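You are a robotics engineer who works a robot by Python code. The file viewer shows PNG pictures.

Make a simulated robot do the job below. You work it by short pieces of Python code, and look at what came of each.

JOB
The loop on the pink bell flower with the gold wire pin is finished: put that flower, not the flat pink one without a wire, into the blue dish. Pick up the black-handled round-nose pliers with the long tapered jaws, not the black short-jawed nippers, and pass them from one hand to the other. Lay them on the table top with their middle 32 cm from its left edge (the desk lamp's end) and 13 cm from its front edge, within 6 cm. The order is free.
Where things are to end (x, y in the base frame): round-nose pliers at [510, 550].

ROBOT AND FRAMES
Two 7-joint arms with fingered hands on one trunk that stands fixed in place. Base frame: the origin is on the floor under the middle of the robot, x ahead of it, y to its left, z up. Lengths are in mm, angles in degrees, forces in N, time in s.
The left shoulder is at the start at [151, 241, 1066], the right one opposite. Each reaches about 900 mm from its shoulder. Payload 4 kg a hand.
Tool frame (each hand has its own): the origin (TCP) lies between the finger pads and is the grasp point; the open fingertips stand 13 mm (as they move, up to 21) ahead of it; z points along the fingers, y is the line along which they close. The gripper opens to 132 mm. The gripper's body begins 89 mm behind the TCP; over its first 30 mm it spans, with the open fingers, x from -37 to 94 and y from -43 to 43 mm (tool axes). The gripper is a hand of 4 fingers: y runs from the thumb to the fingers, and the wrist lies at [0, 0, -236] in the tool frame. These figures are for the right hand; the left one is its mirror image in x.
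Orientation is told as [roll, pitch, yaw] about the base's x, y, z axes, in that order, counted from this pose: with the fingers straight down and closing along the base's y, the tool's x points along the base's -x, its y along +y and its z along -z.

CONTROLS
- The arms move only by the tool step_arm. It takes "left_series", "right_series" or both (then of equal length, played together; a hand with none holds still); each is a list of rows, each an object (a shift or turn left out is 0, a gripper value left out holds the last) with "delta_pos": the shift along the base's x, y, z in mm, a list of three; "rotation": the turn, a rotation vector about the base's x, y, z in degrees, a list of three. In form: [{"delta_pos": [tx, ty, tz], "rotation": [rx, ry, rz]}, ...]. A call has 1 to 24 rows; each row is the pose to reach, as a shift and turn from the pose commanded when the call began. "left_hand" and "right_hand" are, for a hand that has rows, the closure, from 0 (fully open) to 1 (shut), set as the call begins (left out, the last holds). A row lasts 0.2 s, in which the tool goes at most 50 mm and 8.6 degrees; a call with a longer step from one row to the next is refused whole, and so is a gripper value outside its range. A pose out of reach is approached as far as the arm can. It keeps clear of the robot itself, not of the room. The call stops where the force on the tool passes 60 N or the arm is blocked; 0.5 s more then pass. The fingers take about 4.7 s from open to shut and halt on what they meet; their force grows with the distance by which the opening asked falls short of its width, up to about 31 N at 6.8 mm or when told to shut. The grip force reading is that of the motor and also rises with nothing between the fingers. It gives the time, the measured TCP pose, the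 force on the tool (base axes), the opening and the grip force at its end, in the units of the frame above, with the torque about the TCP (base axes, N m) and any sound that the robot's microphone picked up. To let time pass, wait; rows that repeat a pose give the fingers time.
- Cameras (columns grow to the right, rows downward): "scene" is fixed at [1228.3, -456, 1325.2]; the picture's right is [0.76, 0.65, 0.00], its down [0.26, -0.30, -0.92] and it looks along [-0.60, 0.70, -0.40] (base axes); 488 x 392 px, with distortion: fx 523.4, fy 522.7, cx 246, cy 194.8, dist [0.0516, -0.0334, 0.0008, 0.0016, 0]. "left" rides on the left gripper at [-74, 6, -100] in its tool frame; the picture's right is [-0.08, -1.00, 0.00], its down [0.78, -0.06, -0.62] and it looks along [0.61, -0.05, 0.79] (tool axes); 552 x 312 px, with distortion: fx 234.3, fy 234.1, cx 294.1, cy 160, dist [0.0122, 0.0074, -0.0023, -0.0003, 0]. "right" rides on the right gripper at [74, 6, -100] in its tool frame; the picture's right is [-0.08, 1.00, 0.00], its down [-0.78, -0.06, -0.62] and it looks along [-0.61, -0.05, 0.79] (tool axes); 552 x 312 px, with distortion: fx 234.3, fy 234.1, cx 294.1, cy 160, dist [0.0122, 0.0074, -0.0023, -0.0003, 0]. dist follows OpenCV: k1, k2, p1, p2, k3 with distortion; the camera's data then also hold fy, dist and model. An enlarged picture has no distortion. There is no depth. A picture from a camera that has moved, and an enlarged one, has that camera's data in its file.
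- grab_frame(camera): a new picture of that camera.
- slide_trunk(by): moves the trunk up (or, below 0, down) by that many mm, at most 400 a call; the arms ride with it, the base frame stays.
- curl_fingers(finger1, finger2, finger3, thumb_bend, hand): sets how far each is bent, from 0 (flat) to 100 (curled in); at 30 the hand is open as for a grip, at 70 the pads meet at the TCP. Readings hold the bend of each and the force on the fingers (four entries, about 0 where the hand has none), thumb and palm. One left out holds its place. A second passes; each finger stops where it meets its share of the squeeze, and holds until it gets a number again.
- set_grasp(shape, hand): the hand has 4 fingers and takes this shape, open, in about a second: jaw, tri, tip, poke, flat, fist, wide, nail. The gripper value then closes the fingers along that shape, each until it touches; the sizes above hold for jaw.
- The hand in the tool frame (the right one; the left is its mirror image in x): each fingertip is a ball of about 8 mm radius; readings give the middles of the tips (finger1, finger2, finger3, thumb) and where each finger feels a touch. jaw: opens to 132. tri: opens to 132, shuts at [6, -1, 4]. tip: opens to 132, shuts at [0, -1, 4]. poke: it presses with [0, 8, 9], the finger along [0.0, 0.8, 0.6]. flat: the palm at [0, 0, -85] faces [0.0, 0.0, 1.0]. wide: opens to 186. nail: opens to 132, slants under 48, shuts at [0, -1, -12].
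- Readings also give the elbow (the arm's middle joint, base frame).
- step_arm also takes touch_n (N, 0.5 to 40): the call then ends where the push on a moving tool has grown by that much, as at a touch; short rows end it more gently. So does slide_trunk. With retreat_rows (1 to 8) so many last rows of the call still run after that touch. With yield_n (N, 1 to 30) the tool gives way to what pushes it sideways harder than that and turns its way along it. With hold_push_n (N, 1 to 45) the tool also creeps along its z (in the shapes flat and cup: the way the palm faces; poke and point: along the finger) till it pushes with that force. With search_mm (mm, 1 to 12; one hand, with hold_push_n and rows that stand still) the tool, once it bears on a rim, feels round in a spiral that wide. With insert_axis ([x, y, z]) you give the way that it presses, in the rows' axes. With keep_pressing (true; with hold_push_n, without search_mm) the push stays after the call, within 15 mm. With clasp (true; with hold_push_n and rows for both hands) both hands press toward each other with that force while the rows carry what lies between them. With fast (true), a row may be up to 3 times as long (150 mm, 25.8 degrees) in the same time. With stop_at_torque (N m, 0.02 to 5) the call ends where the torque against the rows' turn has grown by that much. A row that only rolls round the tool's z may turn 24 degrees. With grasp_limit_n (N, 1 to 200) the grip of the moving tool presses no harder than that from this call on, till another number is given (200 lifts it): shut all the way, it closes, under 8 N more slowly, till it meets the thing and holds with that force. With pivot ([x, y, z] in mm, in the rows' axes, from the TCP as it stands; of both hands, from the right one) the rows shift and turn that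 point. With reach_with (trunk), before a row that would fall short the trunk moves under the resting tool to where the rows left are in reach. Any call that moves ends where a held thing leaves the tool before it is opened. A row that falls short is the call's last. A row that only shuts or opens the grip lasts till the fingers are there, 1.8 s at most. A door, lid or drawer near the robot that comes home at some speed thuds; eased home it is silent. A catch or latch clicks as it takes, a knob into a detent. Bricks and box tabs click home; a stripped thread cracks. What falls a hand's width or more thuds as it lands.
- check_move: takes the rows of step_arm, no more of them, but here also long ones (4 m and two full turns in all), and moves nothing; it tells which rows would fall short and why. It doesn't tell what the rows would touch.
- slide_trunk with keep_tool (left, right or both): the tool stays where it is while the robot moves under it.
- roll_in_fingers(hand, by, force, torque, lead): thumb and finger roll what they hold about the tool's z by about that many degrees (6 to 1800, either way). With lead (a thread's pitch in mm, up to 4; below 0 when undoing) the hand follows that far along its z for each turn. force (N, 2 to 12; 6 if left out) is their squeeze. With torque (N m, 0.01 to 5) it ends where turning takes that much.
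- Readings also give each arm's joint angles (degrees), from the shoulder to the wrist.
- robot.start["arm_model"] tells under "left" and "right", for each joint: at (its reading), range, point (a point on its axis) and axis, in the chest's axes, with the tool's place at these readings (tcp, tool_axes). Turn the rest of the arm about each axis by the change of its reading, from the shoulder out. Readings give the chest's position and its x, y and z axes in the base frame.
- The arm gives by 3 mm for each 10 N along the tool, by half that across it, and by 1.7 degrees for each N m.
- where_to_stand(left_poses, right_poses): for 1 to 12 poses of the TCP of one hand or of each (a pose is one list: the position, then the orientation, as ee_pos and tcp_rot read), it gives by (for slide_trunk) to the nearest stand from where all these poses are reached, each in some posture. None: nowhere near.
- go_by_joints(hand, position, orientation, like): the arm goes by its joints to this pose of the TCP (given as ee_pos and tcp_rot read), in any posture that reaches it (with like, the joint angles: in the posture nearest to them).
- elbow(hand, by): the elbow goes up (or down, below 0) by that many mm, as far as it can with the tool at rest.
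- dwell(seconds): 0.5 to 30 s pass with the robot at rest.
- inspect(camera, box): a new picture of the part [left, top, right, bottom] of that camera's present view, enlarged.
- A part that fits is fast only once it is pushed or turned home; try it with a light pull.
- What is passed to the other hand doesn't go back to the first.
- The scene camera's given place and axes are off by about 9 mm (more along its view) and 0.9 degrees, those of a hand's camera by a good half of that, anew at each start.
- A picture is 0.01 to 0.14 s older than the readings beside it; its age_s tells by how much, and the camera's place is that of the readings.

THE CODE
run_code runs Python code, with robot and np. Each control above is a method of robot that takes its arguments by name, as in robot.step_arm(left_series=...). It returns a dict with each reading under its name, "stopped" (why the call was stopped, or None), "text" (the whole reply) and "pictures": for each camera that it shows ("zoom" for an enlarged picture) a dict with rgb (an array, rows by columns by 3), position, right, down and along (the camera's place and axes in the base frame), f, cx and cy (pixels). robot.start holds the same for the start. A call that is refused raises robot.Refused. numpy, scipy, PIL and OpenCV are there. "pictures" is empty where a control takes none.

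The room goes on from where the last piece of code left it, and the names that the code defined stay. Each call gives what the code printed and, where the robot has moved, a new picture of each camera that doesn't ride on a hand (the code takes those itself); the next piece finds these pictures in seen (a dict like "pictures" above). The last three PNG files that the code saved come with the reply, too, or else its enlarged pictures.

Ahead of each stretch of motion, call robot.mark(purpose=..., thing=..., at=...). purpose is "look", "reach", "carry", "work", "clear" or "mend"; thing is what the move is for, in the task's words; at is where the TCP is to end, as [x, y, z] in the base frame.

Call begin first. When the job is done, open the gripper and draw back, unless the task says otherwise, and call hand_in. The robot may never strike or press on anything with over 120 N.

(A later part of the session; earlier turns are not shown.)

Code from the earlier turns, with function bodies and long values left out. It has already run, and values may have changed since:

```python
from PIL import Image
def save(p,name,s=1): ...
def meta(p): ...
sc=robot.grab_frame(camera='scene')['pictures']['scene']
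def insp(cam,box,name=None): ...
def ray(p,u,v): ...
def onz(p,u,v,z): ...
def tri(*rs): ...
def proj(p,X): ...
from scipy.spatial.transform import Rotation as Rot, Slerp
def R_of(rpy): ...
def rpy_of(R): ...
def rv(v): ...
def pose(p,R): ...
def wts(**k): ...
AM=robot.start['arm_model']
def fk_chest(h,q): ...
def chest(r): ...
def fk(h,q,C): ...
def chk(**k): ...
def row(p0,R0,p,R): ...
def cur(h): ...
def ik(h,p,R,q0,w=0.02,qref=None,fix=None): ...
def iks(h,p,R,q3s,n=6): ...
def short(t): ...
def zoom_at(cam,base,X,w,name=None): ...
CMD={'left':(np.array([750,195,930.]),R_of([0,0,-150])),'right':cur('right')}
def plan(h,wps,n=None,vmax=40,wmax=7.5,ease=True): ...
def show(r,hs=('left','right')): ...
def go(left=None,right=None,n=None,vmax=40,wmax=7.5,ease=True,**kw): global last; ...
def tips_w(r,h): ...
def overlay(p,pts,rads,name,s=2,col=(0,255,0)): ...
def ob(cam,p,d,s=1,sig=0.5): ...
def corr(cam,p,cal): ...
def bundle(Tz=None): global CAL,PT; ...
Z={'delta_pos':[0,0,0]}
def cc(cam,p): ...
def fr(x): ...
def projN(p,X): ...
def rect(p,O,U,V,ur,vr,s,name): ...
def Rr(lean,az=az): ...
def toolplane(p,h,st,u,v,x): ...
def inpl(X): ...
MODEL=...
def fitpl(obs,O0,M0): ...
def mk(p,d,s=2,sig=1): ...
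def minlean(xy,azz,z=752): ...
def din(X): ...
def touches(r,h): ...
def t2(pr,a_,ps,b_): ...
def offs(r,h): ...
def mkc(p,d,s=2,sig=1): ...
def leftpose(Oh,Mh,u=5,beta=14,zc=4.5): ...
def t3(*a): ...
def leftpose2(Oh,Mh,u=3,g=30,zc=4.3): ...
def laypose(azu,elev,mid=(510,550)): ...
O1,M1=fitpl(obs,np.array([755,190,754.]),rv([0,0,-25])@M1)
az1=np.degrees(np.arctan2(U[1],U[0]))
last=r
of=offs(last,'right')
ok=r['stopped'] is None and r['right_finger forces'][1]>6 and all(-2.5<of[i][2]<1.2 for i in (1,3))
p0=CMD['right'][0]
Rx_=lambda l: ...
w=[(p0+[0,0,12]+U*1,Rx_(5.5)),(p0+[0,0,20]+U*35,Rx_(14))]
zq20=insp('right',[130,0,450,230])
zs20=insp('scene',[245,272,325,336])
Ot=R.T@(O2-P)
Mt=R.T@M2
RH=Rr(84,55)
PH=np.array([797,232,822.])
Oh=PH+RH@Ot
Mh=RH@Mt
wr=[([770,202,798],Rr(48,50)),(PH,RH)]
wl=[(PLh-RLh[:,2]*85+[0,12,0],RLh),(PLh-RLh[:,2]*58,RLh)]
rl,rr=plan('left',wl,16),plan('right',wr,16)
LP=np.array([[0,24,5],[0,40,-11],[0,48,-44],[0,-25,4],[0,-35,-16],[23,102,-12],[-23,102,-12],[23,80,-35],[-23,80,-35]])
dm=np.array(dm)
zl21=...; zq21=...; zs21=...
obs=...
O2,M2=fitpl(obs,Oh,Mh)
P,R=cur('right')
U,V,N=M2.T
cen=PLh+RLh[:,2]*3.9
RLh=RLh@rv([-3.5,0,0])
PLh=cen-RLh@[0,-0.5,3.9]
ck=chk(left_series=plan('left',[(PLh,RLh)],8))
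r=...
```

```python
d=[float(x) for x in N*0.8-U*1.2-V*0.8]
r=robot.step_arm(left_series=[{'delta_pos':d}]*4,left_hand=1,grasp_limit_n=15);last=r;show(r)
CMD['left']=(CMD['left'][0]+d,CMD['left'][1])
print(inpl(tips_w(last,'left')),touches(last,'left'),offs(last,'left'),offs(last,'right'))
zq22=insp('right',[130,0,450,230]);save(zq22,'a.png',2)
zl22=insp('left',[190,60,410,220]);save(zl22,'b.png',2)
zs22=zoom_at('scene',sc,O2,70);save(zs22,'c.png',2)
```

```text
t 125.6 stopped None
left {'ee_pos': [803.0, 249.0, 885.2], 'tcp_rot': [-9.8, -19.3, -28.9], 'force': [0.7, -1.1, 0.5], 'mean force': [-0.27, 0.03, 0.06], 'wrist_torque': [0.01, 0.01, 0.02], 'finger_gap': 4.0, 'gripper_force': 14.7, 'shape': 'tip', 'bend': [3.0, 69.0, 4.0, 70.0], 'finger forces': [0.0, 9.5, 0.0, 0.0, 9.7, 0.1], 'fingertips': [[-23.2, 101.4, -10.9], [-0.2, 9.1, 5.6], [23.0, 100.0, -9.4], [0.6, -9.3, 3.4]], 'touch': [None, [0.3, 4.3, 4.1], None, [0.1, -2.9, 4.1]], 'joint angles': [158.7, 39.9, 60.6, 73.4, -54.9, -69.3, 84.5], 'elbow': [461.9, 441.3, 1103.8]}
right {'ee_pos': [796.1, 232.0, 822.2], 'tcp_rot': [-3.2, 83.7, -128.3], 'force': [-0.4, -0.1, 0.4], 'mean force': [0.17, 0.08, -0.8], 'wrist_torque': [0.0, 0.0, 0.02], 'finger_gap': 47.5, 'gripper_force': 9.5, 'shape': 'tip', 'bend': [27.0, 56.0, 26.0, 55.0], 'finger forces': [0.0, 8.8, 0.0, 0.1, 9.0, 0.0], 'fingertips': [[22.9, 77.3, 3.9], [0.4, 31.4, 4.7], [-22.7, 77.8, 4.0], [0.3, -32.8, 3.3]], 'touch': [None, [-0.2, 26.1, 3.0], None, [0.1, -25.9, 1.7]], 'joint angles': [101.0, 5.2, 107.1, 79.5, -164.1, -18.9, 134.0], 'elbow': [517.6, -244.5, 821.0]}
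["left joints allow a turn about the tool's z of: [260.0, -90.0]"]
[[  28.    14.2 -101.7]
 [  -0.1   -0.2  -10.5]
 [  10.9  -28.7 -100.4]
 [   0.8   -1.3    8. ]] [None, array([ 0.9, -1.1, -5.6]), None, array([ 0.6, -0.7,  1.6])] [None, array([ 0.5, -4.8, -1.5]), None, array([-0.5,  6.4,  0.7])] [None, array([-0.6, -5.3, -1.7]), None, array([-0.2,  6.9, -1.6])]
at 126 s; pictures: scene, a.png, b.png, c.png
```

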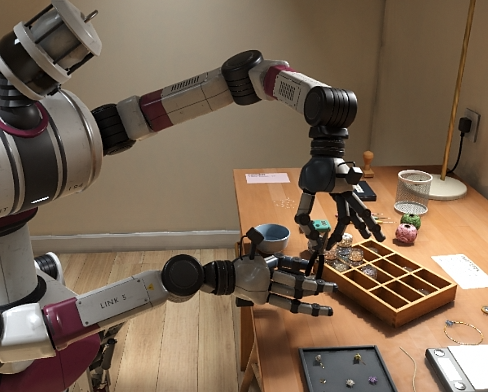

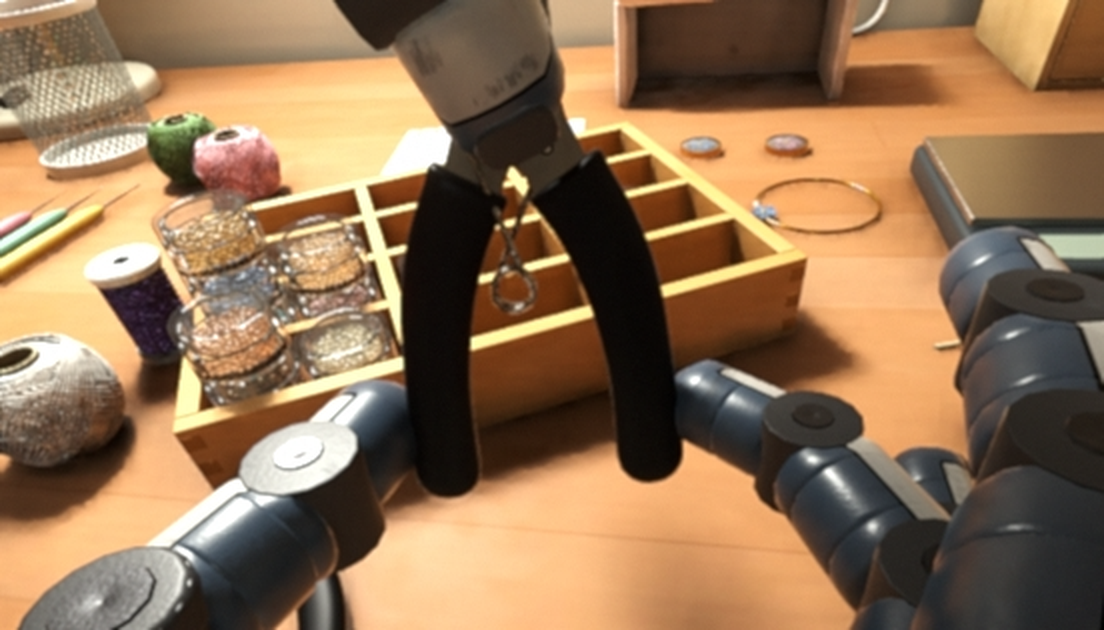

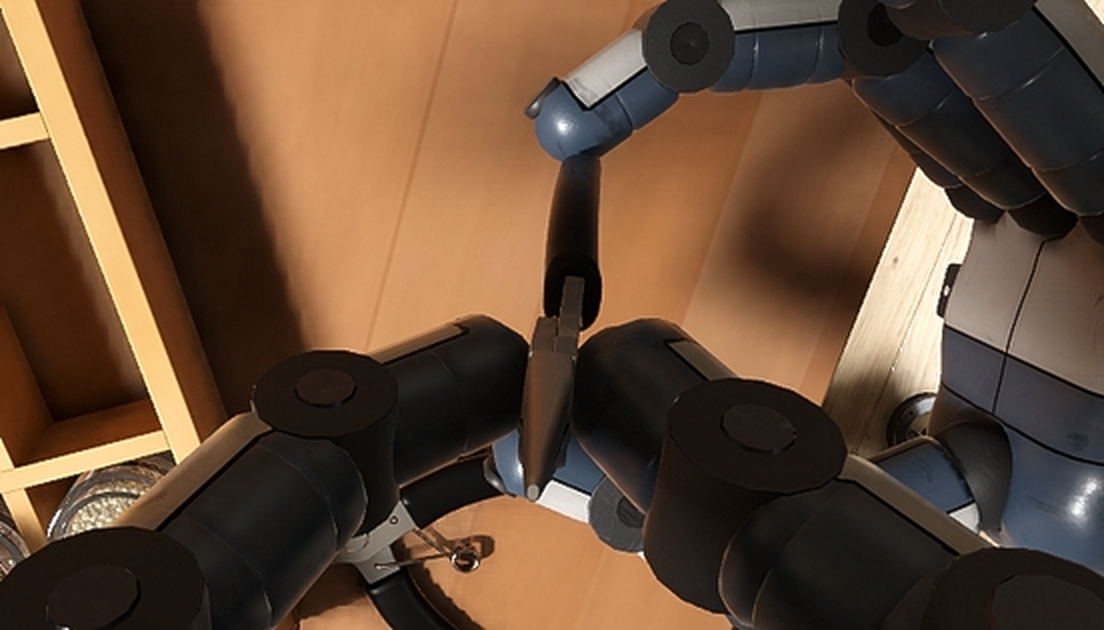

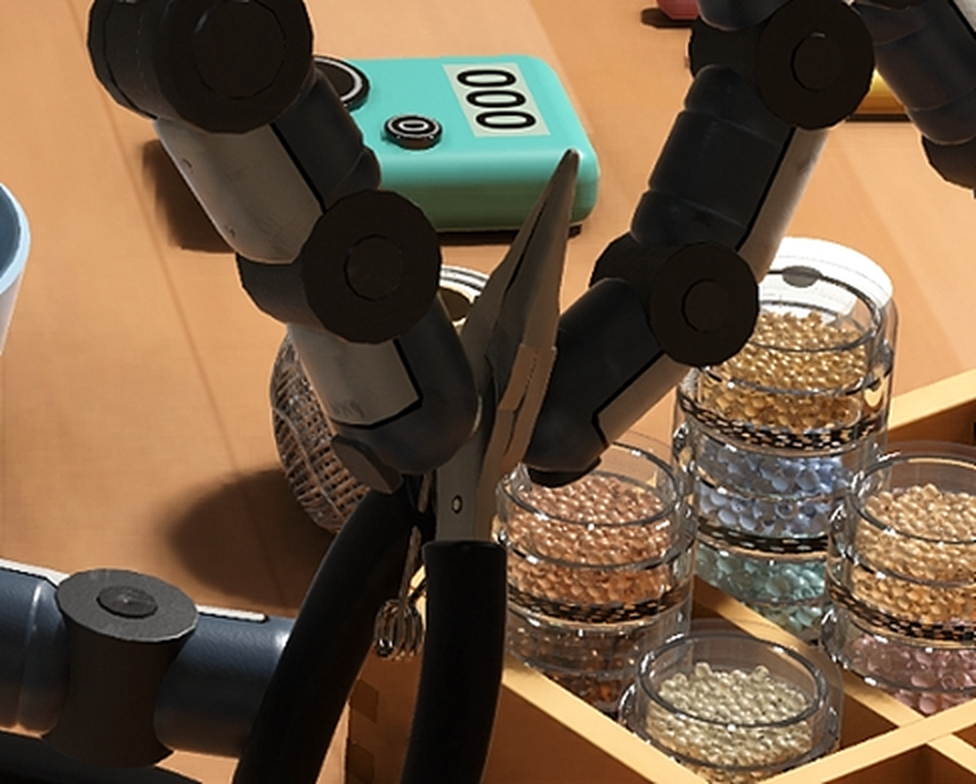

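```python
print(last['text'])
print(O2,M2)
p=zoom_at('scene',sc,np.array([800,245,850]),110); save(p,'a.png',2)
pl=robot.grab_frame(camera='left')['pictures']['left']; save(pl,'b.png',2)
pr=robot.grab_frame(camera='right')['pictures']['right']; save(pr,'c.png',2)
```

```text
time: 125.6
left_ee_pos: [803.0, 249.0, 885.2]
left_tcp_rot: [-9.8, -19.3, -28.9]
left_force: [0.7, -1.1, 0.5]
left_mean force: [-0.27, 0.03, 0.06]
left_wrist_torque: [0.01, 0.01, 0.02]
left_finger_gap: 4.0
left_gripper_force: 14.7
left_shape: tip
left_bend: [3.0, 69.0, 4.0, 70.0]
left_finger forces: [0.0, 9.5, 0.0, 0.0, 9.7, 0.1]
left_fingertips: [[-23.2, 101.4, -10.9], [-0.2, 9.1, 5.6], [23.0, 100.0, -9.4], [0.6, -9.3, 3.4]]
left_touch: [-, [0.3, 4.3, 4.1], -, [0.1, -2.9, 4.1]]
left_joint angles: [158.7, 39.9, 60.6, 73.4, -54.9, -69.3, 84.5]
left_elbow: [461.9, 441.3, 1103.8]
right_ee_pos: [796.1, 232.0, 822.2]
right_tcp_rot: [-3.2, 83.7, -128.3]
right_force: [-0.4, -0.1, 0.4]
right_mean force: [0.17, 0.08, -0.8]
right_wrist_torque: [0.0, 0.0, 0.02]
right_finger_gap: 47.5
right_gripper_force: 9.5
right_shape: tip
right_bend: [27.0, 56.0, 26.0, 55.0]
right_finger forces: [0.0, 8.8, 0.0, 0.1, 9.0, 0.0]
right_fingertips: [[22.9, 77.3, 3.9], [0.4, 31.4, 4.7], [-22.7, 77.8, 4.0], [0.3, -32.8, 3.3]]
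right_touch: [-, [-0.2, 26.1, 3.0], -, [0.1, -25.9, 1.7]]
right_joint angles: [101.0, 5.2, 107.1, 79.5, -164.1, -18.9, 134.0]
right_elbow: [517.6, -244.5, 821.0]
left joints allow a turn about the tool's z of: [260.0, -90.0]
trunk travel left (down, up): [0.0, 352.0]
chest position: [195.5, 0.7, 989.5]
chest axes: [[0.7769, 0.0, -0.6296], [0.0, 1.0, 0.0], [0.6296, 0.0, 0.7769]]
[803.6 246.2 880.9] [[ 0.1  0.8 -0.5]
 [ 0.2 -0.5 -0.8]
 [ 1.  -0.   0.2]]
at 126 s; pictures: a.png, b.png, c.png
```

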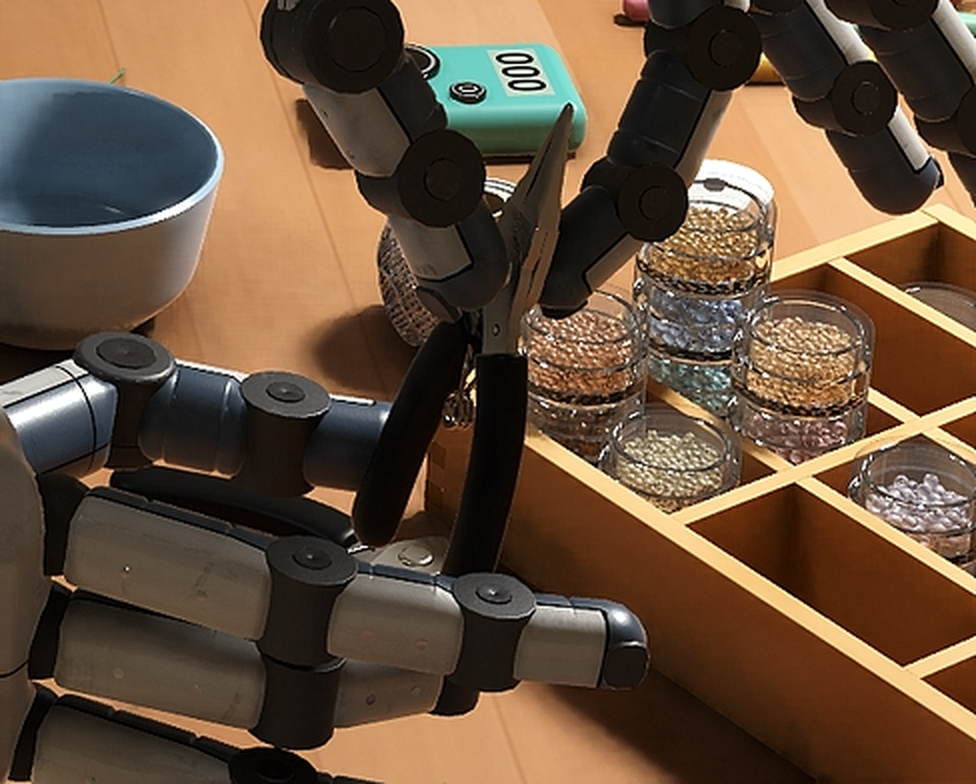

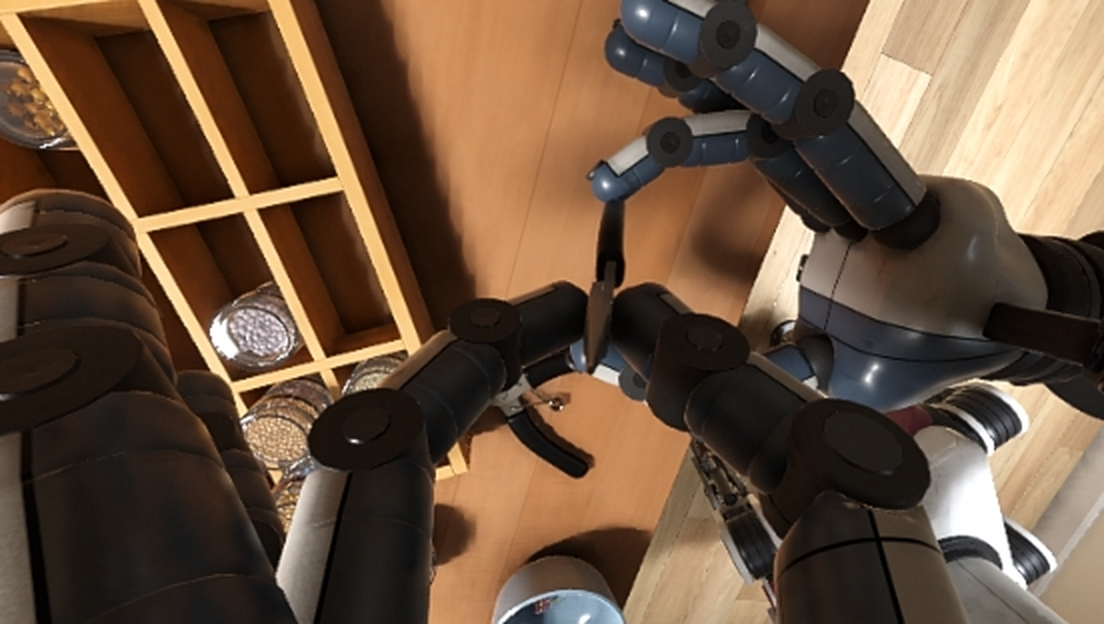

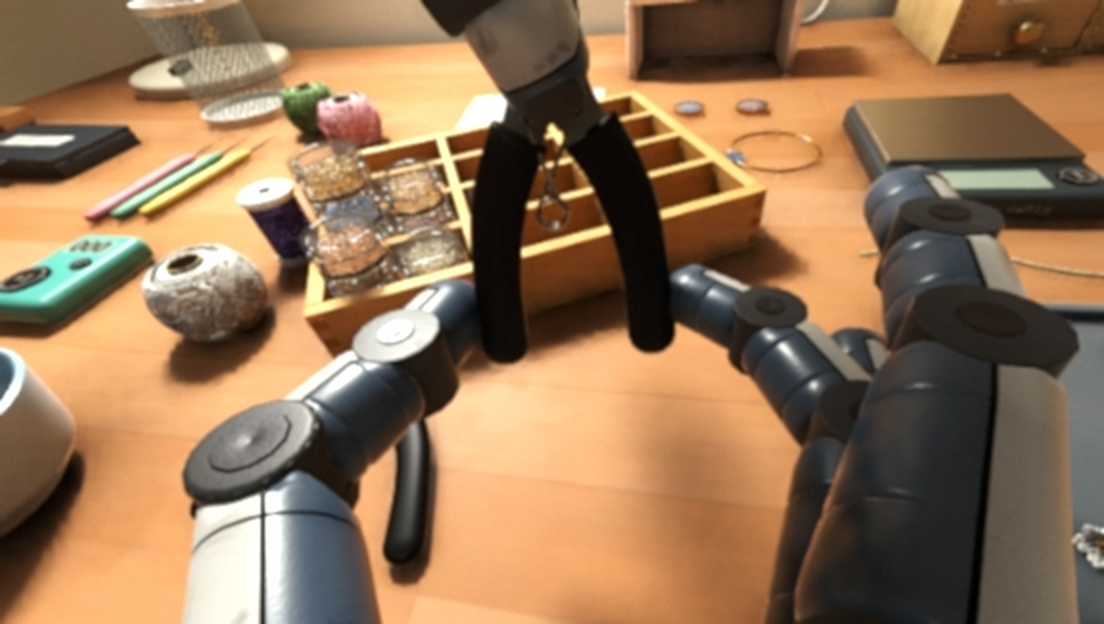

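```python
CMD['right']=cur('right'); CMD['left']=cur('left')
pR,RR_=cur('right')
back=pR-RR_[:,2]*110+np.array([0,0,5.])
print(back, chk(right_series=plan('right',[(back,RR_)]))[:400])
robot.mark(purpose='clear',thing='black-handled round-nose pliers',at=[float(x) for x in back])
r=robot.step_arm(right_series=[Z],right_hand=0.40); last=r; show(r)
p=zoom_at('scene',sc,np.array([800,245,850]),110); save(p,'a.png',2)
pl=robot.grab_frame(camera='left')['pictures']['left']; save(pl,'b.png',2)
pr=robot.grab_frame(camera='right')['pictures']['right']; save(pr,'c.png',2)
```

```text
[733.3 142.5 839.3] every row is in reach
right fingertips at the last pose, as now bent (base frame): [[801.0, 103.0, 861.0], [762.0, 129.0, 839.0], [799.0, 99.0, 816.0], [709.0, 164.0, 839.0]]
t 127.1 stopped None
left {'ee_pos': [803.1, 249.0, 885.2], 'tcp_rot': [-9.8, -19.3, -28.9], 'force': [0.4, 0.5, -0.4], 'mean force': [0.15, -0.21, -0.15], 'wrist_torque': [0.03, 0.0, -0.03], 'finger_gap': 4.4, 'gripper_force': 14.9, 'shape': 'tip', 'bend': [23.0, 69.0, 23.0, 70.0], 'finger forces': [0.0, 13.7, 0.0, 0.0, 13.7, 0.1], 'fingertips': [[-23.0, 81.3, 3.2], [-0.2, 9.1, 5.6], [23.3, 80.8, 2.8], [0.2, -9.1, 3.0]], 'touch': [None, [0.5, 4.9, 3.4], None, [0.5, -2.5, 4.5]], 'joint angles': [158.7, 39.9, 60.6, 73.4, -54.9, -69.3, 84.5], 'elbow': [461.9, 441.3, 1103.8]}
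right {'ee_pos': [796.2, 231.9, 822.0], 'tcp_rot': [-3.2, 83.7, -128.3], 'force': [-0.2, -0.3, -0.3], 'mean force': [0.1, 0.11, 0.24], 'wrist_torque': [-0.03, 0.02, 0.03], 'finger_gap': 80.8, 'gripper_force': 0.1, 'shape': 'tip', 'bend': [5.0, 46.0, 0.0, 45.0], 'finger forces': [0.0, 0.0, 0.0, 0.0, 0.0, 0.0], 'fingertips': [[23.0, 97.6, -8.1], [0.0, 48.1, 5.3], [-22.8, 103.2, -11.6], [-1.0, -50.4, 2.8]], 'joint angles': [100.9, 5.2, 107.1, 79.5, -164.1, -18.9, 134.0], 'elbow': [517.6, -244.5, 821.0]}
["right joints allow a turn about the tool's z of: [100.0, -300.0]"]
at 127 s; pictures: scene, a.png, b.png, c.png
```

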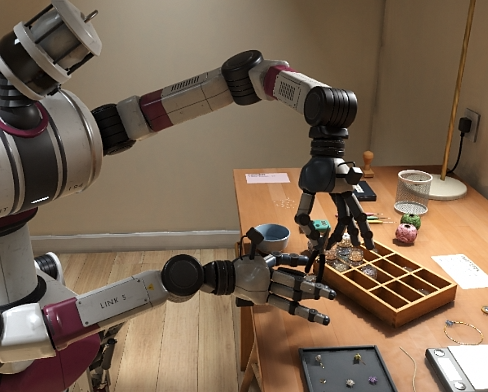

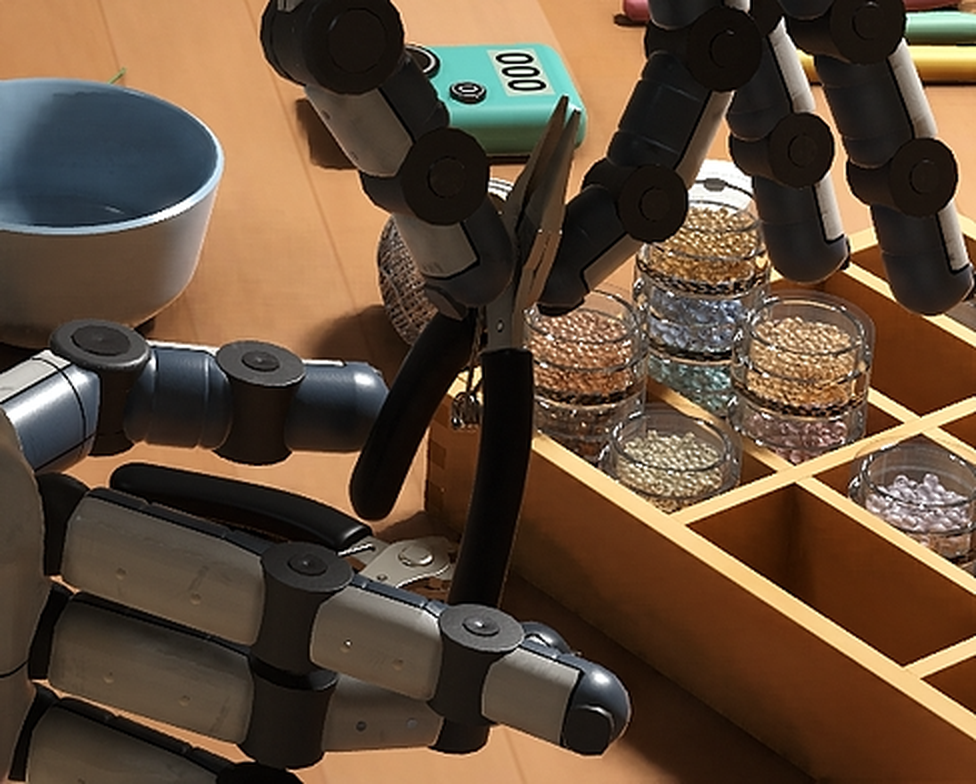

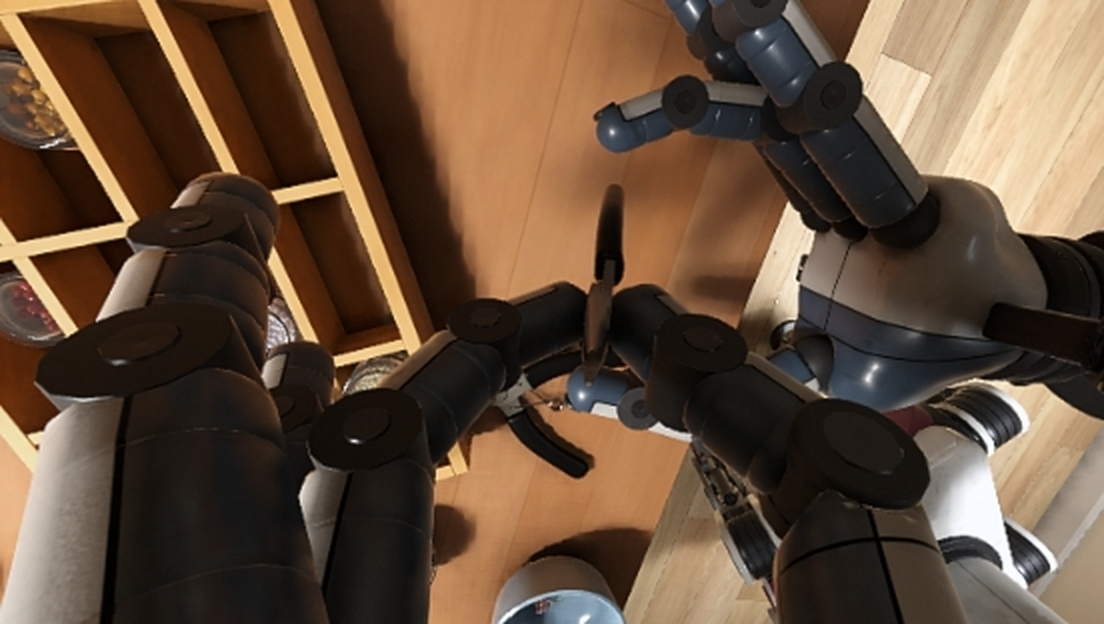

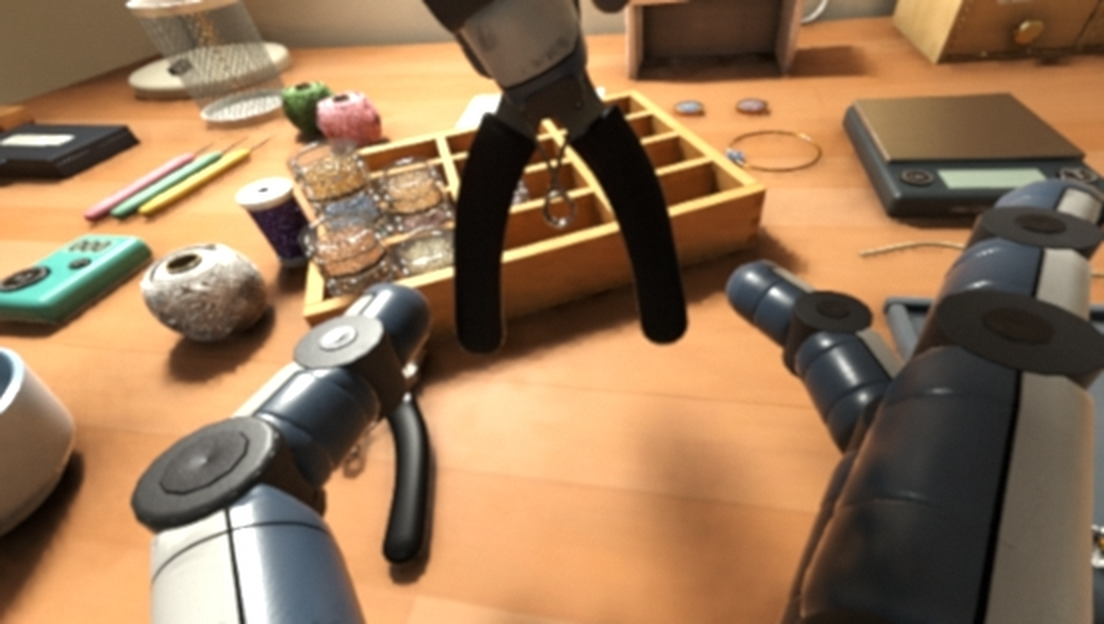

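```python
pL,RL_=cur('left')
pz=zoom_at('scene',sc,pL-RL_[:,2]*60,170); save(pz,'a.png',2)
cz=cc('scene',pz)
from PIL import ImageDraw
im=Image.open('a.png');d=ImageDraw.Draw(im)
for y in range(-80,101,20):
    for z in range(-240,21,20):
        u,v=proj(cz,pL+RL_@np.array([0,y,z]));c='yellow' if (y==0 or z%100==0) else 'cyan'
        d.ellipse([2*u-1.5,2*v-1.5,2*u+1.5,2*v+1.5],fill=c)
im.save('a.png')
pt=zoom_at('scene',sc,np.array([510,550,750.]),130); save(pt,'b.png',2); ct=cc('scene',pt)
im=Image.open('b.png');d=ImageDraw.Draw(im)
for a in range(0,360,10):
    u,v=proj(ct,np.array([510+60*np.cos(np.radians(a)),550+60*np.sin(np.radians(a)),750]));d.ellipse([2*u-1.5,2*v-1.5,2*u+1.5,2*v+1.5],fill='lime')
u,v=proj(ct,np.array([510,550,750]));d.ellipse([2*u-3,2*v-3,2*u+3,2*v+3],fill='red')
im.save('b.png')
print(MODEL if len(str(MODEL))<1500 else type(MODEL))
print(AM['left']['range'])
```

```text
{'hA': (-67.5, -25.8, 0), 'hB': (-67.5, 25.8, 0), 'tipA': (36.7, -3.2, 0), 'tipB': (36.7, 3.2, 0), 'piv': (0, 0, 3.4), 'riv': (-10.3, 6.2, 2.9), 'spr': (-10.1, -6.2, 0.4), 'coil': (-32.9, 0, 0.7), 'pivb': (0, 0, -3.4), 'rivb': (-10.3, -6.2, -2.9), 'sprb': (-10.1, 6.2, -0.4)}
[[-66.0, 170.0], [-23.0, 147.0], [-147.0, 147.0], [2.0, 144.0], [-164.0, 164.0], [-115.0, 115.0], [-172.0, 172.0]]
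at 127 s; pictures: a.png, b.png
```

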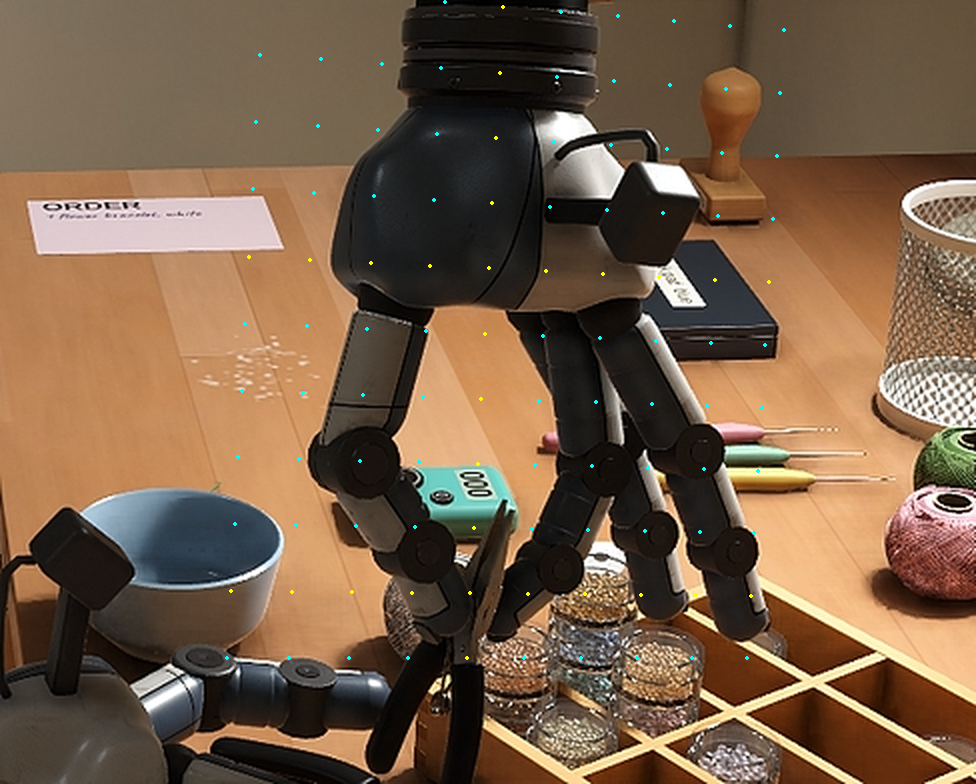

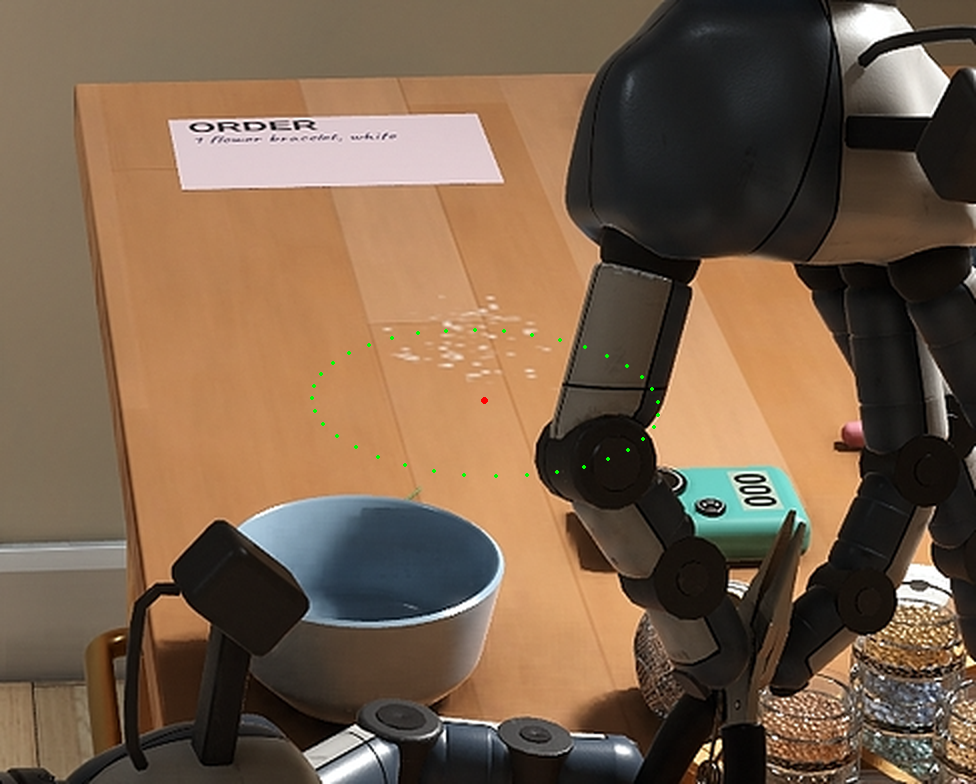

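```python
cs=cc('scene',p);cr=cc('right',pr);cl=cc('left',pl)
obs=[(cr,'hA',(480/2,333/2),1),(cr,'hB',(663/2,323/2),1),(cr,'coil',(559/2,208/2),1),
     (cs,'tipA',(564/2,99/2),1),(cs,'tipB',(577/2,113/2),1),(cs,'hA',(373/2,496/2),1),(cs,'coil',(466/2,409/2),1.5),(cl,'hB',(614/2,194/2),2)]
O3,M3=fitpl(obs,O2,M2)
np.set_printoptions(precision=2,suppress=True)
print(O3,M3)
Oh=RL_.T@(O3-pL);Mh=RL_.T@M3
print('in hand',Oh,'\n',Mh)
for k in('hA','hB','tipA','tipB'):print(k,Oh+Mh@np.array(MODEL[k]),O3+M3@np.array(MODEL[k]))
ks=['hA','hB','tipA','tipB','coil','piv']
overlay(cs,[O3+M3@np.array(MODEL[k]) for k in ks],[5,5,1,1,4,2],'a.png');overlay(cl,[O3+M3@np.array(MODEL[k]) for k in ks],[5,5,1,1,4,2],'b.png');overlay(cr,[O3+M3@np.array(MODEL[k]) for k in ks],[5,5,1,1,4,2],'c.png')
C=chest(last);q0=np.array(last['left_joint angles'])
def handfor(O,M): 
    R=M@Mh.T;return O-R@Oh,R
for az in (140,150,160,170,180,190,200):
    q=q0.copy();out=[]
    for el in (85,60,45,32):
        pp,RR=handfor(*laypose(az,el));q,e=ik('left',pp,RR,q)
        print(az,el,pp.round(0),q.round(0),round(e,1),'elbow',fk('left',q,C)[2][3].round(0))
```

```text
res [0.9 0.8 0.6 0.5 0.3 1.1 0.3 1.6]
[805.42 247.84 880.49] [[ 0.15  0.83 -0.54]
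 [ 0.18 -0.56 -0.81]
 [ 0.97 -0.02  0.23]]
in hand [-0.89  1.    5.21] 
 [[-0.36 -0.93 -0.  ]
 [ 0.07 -0.03 -1.  ]
 [-0.93  0.36 -0.08]]
hA [47.57 -3.17 58.65] [774.03 250.08 815.44]
hB [-0.54 -4.56 77.26] [816.82 221.28 814.26]
tipA [-11.18   3.74 -30.06] [808.2  256.23 916.25]
tipB [-17.15   3.56 -27.75] [813.51 252.66 916.1 ]
140 85 [544. 525. 826.] [ 164.   87.   65.   87.  -66. -105.  -36.] 0.0 elbow [257. 583. 993.]
140 60 [521. 544. 816.] [167. 102.  64.  86. -58. -98. -53.] 0.0 elbow [185. 583. 940.]
140 45 [510. 554. 804.] [170. 108.  60.  83. -50. -95. -65.] 0.0 elbow [158. 576. 911.]
140 32 [502. 560. 791.] [170. 111.  55.  78. -40. -93. -78.] 0.0 elbow [145. 570. 896.]
150 85 [548. 531. 826.] [ 164.   89.   65.   87.  -66. -103.  -27.] 0.0 elbow [247. 584. 987.]
150 60 [522. 546. 816.] [169. 106.  66.  91. -61. -94. -43.] 0.0 elbow [165. 579. 922.]
150 45 [509. 554. 804.] [170. 115.  64.  90. -55. -89. -55.] 0.0 elbow [130. 565. 889.]
150 32 [501. 558. 791.] [170. 120.  60.  87. -45. -86. -69.] 0.0 elbow [110. 553. 869.]
160 85 [550. 538. 826.] [ 164.   91.   67.   88.  -67. -100.  -18.] 0.0 elbow [236. 586. 980.]
160 60 [522. 548. 816.] [169. 111.  68.  97. -66. -90. -32.] 0.0 elbow [145. 573. 906.]
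160 45 [509. 553. 804.] [170. 121.  68.  98. -60. -83. -46.] 0.0 elbow [105. 551. 869.]
160 32 [499. 557. 791.] [170. 127.  64.  96. -52. -78. -60.] 0.0 elbow [ 80. 532. 846.]
170 85 [552. 545. 826.] [164.  93.  68.  90. -69. -98.  -9.] 0.0 elbow [224. 586. 972.]
170 60 [523. 551. 816.] [169. 115.  71. 102. -70. -86. -22.] 0.0 elbow [127. 565. 893.]
170 45 [508. 553. 804.] [170. 126.  70. 105. -66. -78. -35.] 0.0 elbow [ 83. 536. 852.]
170 32 [498. 555. 791.] [170. 134.  67. 105. -58. -71. -51.] 0.0 elbow [ 55. 509. 826.]
180 85 [552. 553. 826.] [164.  96.  70.  92. -71. -96.  -0.] 0.0 elbow [211. 586. 964.]
180 60 [522. 553. 816.] [169. 118.  73. 108. -75. -82. -11.] 0.0 elbow [111. 558. 882.]
180 45 [508. 553. 804.] [170. 131.  71. 113. -73. -73. -24.] 0.0 elbow [ 65. 521. 837.]
180 32 [498. 553. 791.] [170. 140.  68. 113. -67. -64. -40.] 0.0 elbow [ 35. 486. 809.]
190 85 [551. 560. 826.] [163.  99.  73.  94. -74. -94.   9.] 0.0 elbow [197. 586. 957.]
190 60 [522. 555. 816.] [167. 121.  74. 114. -81. -79.   0.] 0.0 elbow [ 96. 551. 876.]
190 45 [507. 552. 804.] [170. 135.  72. 120. -82. -68. -12.] 0.0 elbow [ 51. 506. 825.]
190 32 [497. 551. 791.] [170. 145.  69. 121. -78. -57. -28.] 0.0 elbow [ 19. 463. 796.]
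200 85 [548. 567. 826.] [162. 101.  75.  97. -76. -92.  19.] 0.0 elbow [184. 584. 950.]
200 60 [521. 557. 816.] [165. 123.  76. 119. -88. -76.  12.] 0.0 elbow [ 84. 545. 874.]
200 45 [507. 552. 804.] [169. 137.  72. 127. -93. -64.   2.] 0.0 elbow [ 38. 496. 821.]
200 32 [498. 548. 791.] [165. 147.  68. 129. -90. -47. -13.] 0.0 elbow [ -2. 452. 807.]
at 127 s; pictures: a.png, b.png, c.png
```

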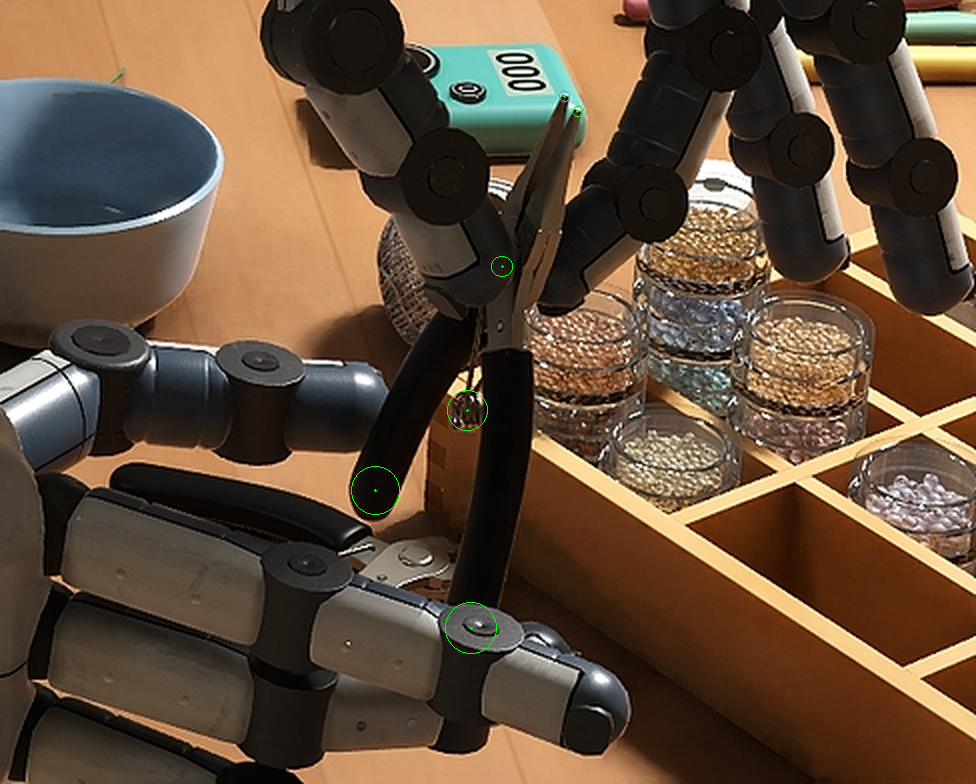

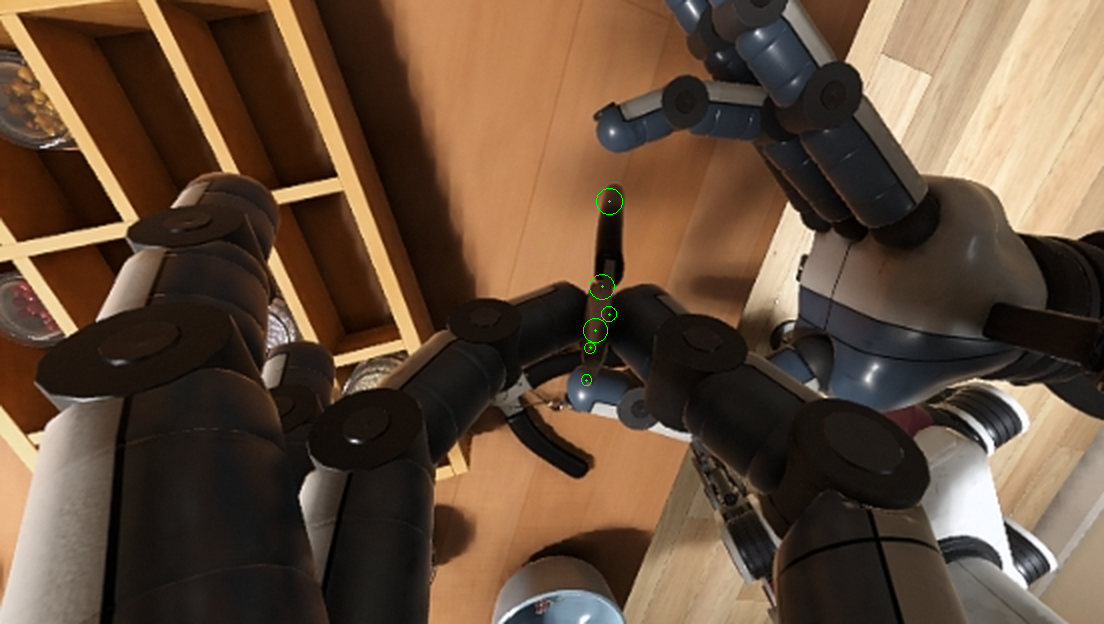

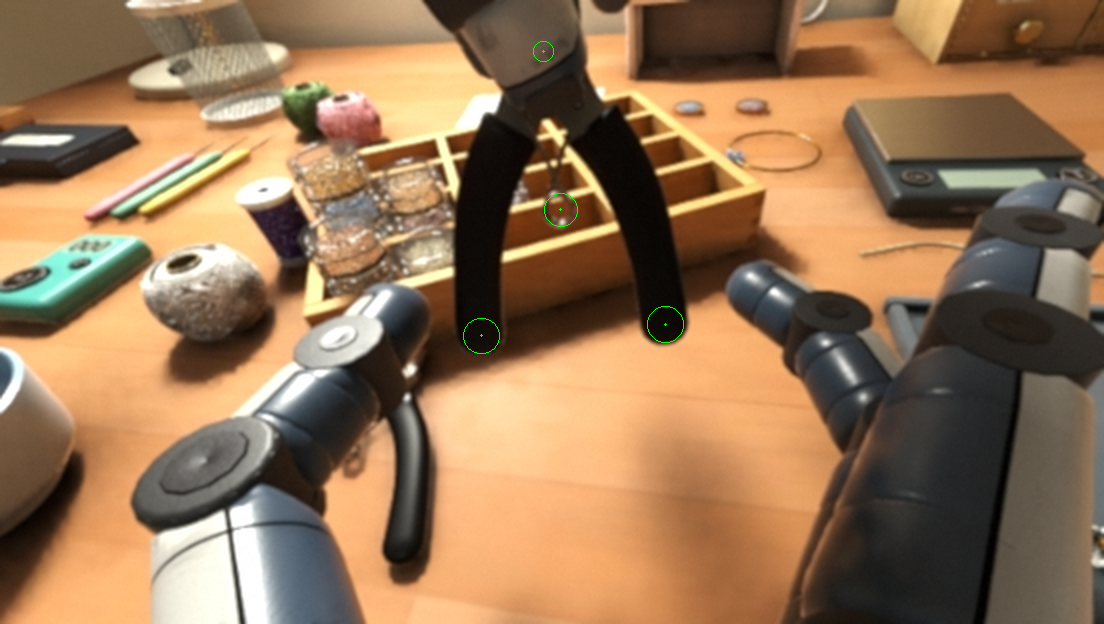

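```python
def laywps(az,el,clear=0.):
    h=np.array([np.cos(np.radians(az)),np.sin(np.radians(az)),0]);up=np.array([0,0,1.])
    p80,R80=handfor(*laypose(az,80));p60,R60=handfor(*laypose(az,60));pe,Re=handfor(*laypose(az,el))
    sl=Slerp([0,1],Rot.from_matrix(np.array([RL_,R80])))
    w=[(np.array([775,280,925.]),sl(.1).as_matrix()),(np.array([660,410,925.]),sl(.6).as_matrix()),(p80+up*40,R80),(p60+up*12,R60),(pe+up*clear,Re)]
    return w,[(pe+h*25-up*18,Re),(pe+h*55-up*18,Re),(pe+h*70+up*90,Re)]
for az in (150,165,180,195):
    w,w2=laywps(az,40)
    print(az,chk(left_series=[row(pL,RL_,a,b) for a,b in w+w2])[:700]);
    q=q0.copy()
    for a,b in w+w2:
        q,e=ik('left',a,b,q);print('   ',a.round(0),q.round(0),round(e,1))
```

```text
150 every row is in reach
left fingertips at the last pose, as now bent (base frame): [[472.0, 551.0, 958.0], [452.0, 584.0, 894.0], [504.0, 581.0, 948.0], [441.0, 590.0, 880.0]]
    [775. 280. 925.] [163.  46.  63.  77. -55. -75.  75.] 0.0
    [660. 410. 925.] [167.  71.  67.  86. -57. -90.  23.] 0.0
    [542. 535. 865.] [ 169.   91.   68.   87.  -65. -106.  -27.] 0.0
    [522. 546. 828.] [170. 106.  67.  91. -61. -96. -41.] 0.0
    [506. 556. 800.] [170. 117.  63.  89. -51. -88. -60.] 0.0
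    [484. 568. 782.] [169. 119.  63.  87. -52. -90. -64.] 0.0
    [458. 583. 782.] [168. 121.  67.  85. -53. -94. -66.] 0.0
    [445. 591. 890.] [ 167.  117.   83.   85.  -50. -104.  -53.] 0.0
165 every row is in reach
left fingertips at the last pose, as now bent (base frame): [[473.0, 541.0, 958.0], [445.0, 568.0, 894.0], [496.0, 579.0, 948.0], [433.0, 571.0, 880.0]]
    [775. 280. 925.] [164.  46.  62.  77. -55. -75.  77.] 0.0
    [660. 410. 925.] [170.  72.  66.  91. -60. -88.  33.] 0.0
    [545. 543. 865.] [ 170.   95.   70.   90.  -68. -103.  -13.] 0.0
    [523. 549. 828.] [170. 112.  71.  99. -68. -90. -26.] 0.0
    [504. 554. 800.] [170. 126.  68. 101. -60. -78. -46.] 0.0
    [480. 561. 782.] [169. 130.  68. 101. -60. -80. -49.] 0.0
    [451. 569. 782.] [168. 133.  72. 101. -60. -84. -51.] 0.0
    [437. 572. 890.] [165. 128.  88. 101. -55. -92. -39.] 0.0
180 every row is in reach
left fingertips at the last pose, as now bent (base frame): [[476.0, 532.0, 958.0], [443.0, 550.0, 894.0], [489.0, 575.0, 948.0], [430.0, 550.0, 880.0]]
    [775. 280. 925.] [164.  46.  62.  78. -56. -74.  79.] 0.0
    [660. 410. 925.] [170.  74.  67.  94. -64. -86.  45.] 0.0
    [546. 553. 865.] [170.  98.  72.  94. -72. -99.   1.] 0.0
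    [522. 553. 828.] [170. 118.  73. 108. -75. -84. -10.] 0.0
    [503. 553. 800.] [170. 134.  70. 113. -72. -69. -30.] 0.0
    [478. 553. 782.] [169. 139.  71. 114. -71. -70. -34.] 0.0
    [448. 553. 782.] [167. 143.  74. 115. -69. -73. -36.] 0.0
    [433. 553. 890.] [164. 137.  92. 116. -62. -81. -24.] 0.0
195 every row is in reach
left fingertips at the last pose, as now bent (base frame): [[482.0, 524.0, 958.0], [445.0, 533.0, 894.0], [483.0, 568.0, 948.0], [433.0, 530.0, 880.0]]
    [775. 280. 925.] [165.  46.  61.  78. -56. -74.  81.] 0.0
    [660. 410. 925.] [170.  75.  69.  98. -68. -85.  56.] 0.0
    [544. 562. 865.] [170. 102.  75.  99. -77. -97.  16.] 0.0
    [521. 556. 828.] [170. 122.  75. 116. -85. -80.   7.] 0.0
    [503. 551. 800.] [170. 141.  71. 125. -87. -62. -11.] 0.0
    [479. 544. 782.] [169. 146.  71. 126. -86. -62. -15.] 0.0
    [450. 537. 782.] [151. 147.  75. 129. -75. -49. -21.] 0.0
    [435. 533. 890.] [146. 144.  96. 131. -66. -59. -11.] 0.0
at 127 s; pictures: scene
```

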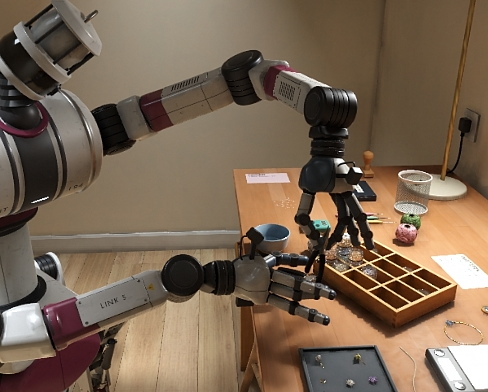

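```python
AZ=175;MID=(503,550);EL=38
hh=np.array([np.cos(np.radians(AZ)),np.sin(np.radians(AZ)),0]);up=np.array([0,0,1.])
b2=pR-RR_[:,2]*130+np.array([0,0,15.])
if chk(right_series=plan('right',[(b2,RR_)])).startswith('every'): back=b2
robot.mark(purpose='clear',thing='black-handled round-nose pliers',at=[float(x) for x in back])
r=go(right=[(back,RR_)],vmax=30)
if r['stopped'] is None and r['left_finger forces'][1]>5:
    p80,R80=handfor(*laypose(AZ,80,MID));p70,R70=handfor(*laypose(AZ,72,MID));pe,Re=handfor(*laypose(AZ,EL,MID))
    sl=Slerp([0,1],Rot.from_matrix(np.array([RL_,R80])))
    w=[(np.array([778,277,915.]),sl(.08).as_matrix()),(np.array([670,400,925.]),sl(.52).as_matrix()),(np.array([565,518,885.]),sl(.93).as_matrix()),(p70+up*15,R70)]
    rows=plan('left',w,20);t=chk(left_series=rows);print(t[:200])
    if t.startswith('every'):
        robot.mark(purpose='carry',thing='black-handled round-nose pliers',at=[float(x) for x in pe])
        r=go(left=w,n=20)
pL,RL_=cur('left')
p=zoom_at('scene',sc,pL-up*25,90); save(p,'a.png',2)
pl=robot.grab_frame(camera='left')['pictures']['left']; save(pl,'b.png',2)
pr=robot.grab_frame(camera='right')['pictures']['right']; save(pr,'c.png',2)
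O4=pL+RL_@Oh;M4=RL_@Mh
overlay(cc('scene',p),[O4+M4@np.array(MODEL[k]) for k in ks],[5,5,1,1,4,2],'a.png');overlay(cc('left',pl),[O4+M4@np.array(MODEL[k]) for k in ks],[5,5,1,1,4,2],'b.png')
```

```text
t 129.0 stopped None
right {'ee_pos': [723.1, 126.6, 852.4], 'tcp_rot': [-3.3, 83.7, -128.5], 'force': [0.7, 0.9, -0.7], 'wrist_torque': [0.01, 0.0, 0.03], 'finger_gap': 80.0, 'gripper_force': 0.1, 'shape': 'tip', 'bend': [4.0, 46.0, 0.0, 46.0], 'finger forces': [0.1, 0.0, 0.1, 0.1, 0.0, 0.0], 'fingertips': [[23.5, 99.3, -9.2], [0.0, 48.1, 5.3], [-22.8, 103.2, -11.6], [-1.0, -50.4, 2.8]], 'joint angles': [89.9, 22.1, 118.7, 110.0, -156.4, -32.1, 122.7], 'elbow': [473.3, -345.3, 782.6]}
["right joints allow a turn about the tool's z of: [90.0, -310.0]"]
every row is in reach
left fingertips at the last pose, as now bent (base frame): [[598.0, 523.0, 871.0], [540.0, 547.0, 836.0], [608.0, 565.0, 855.0], [521.0, 549.0, 831.0]]
t 133.4 stopped None
left {'ee_pos': [528.3, 549.7, 835.8], 'tcp_rot': [23.7, -20.5, -101.6], 'force': [-0.1, -0.4, -0.3], 'wrist_torque': [-0.01, 0.05, 0.01], 'finger_gap': 4.3, 'gripper_force': 15.0, 'shape': 'tip', 'bend': [26.0, 69.0, 25.0, 70.0], 'finger forces': [0.1, 13.4, 0.1, 0.0, 13.4, 0.1], 'fingertips': [[-22.6, 78.5, 3.3], [-0.2, 9.1, 5.6], [23.0, 78.5, 4.2], [0.2, -9.1, 3.0]], 'touch': [None, [-0.4, 5.4, 4.1], None, [0.5, -2.5, 3.9]], 'joint angles': [148.8, 105.5, 86.3, 99.5, -67.4, -87.8, -10.5], 'elbow': [152.1, 581.3, 953.1]}
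["left joints allow a turn about the tool's z of: [160.0, -180.0]"]
at 133 s; pictures: scene, c.png, a.png, b.png
```

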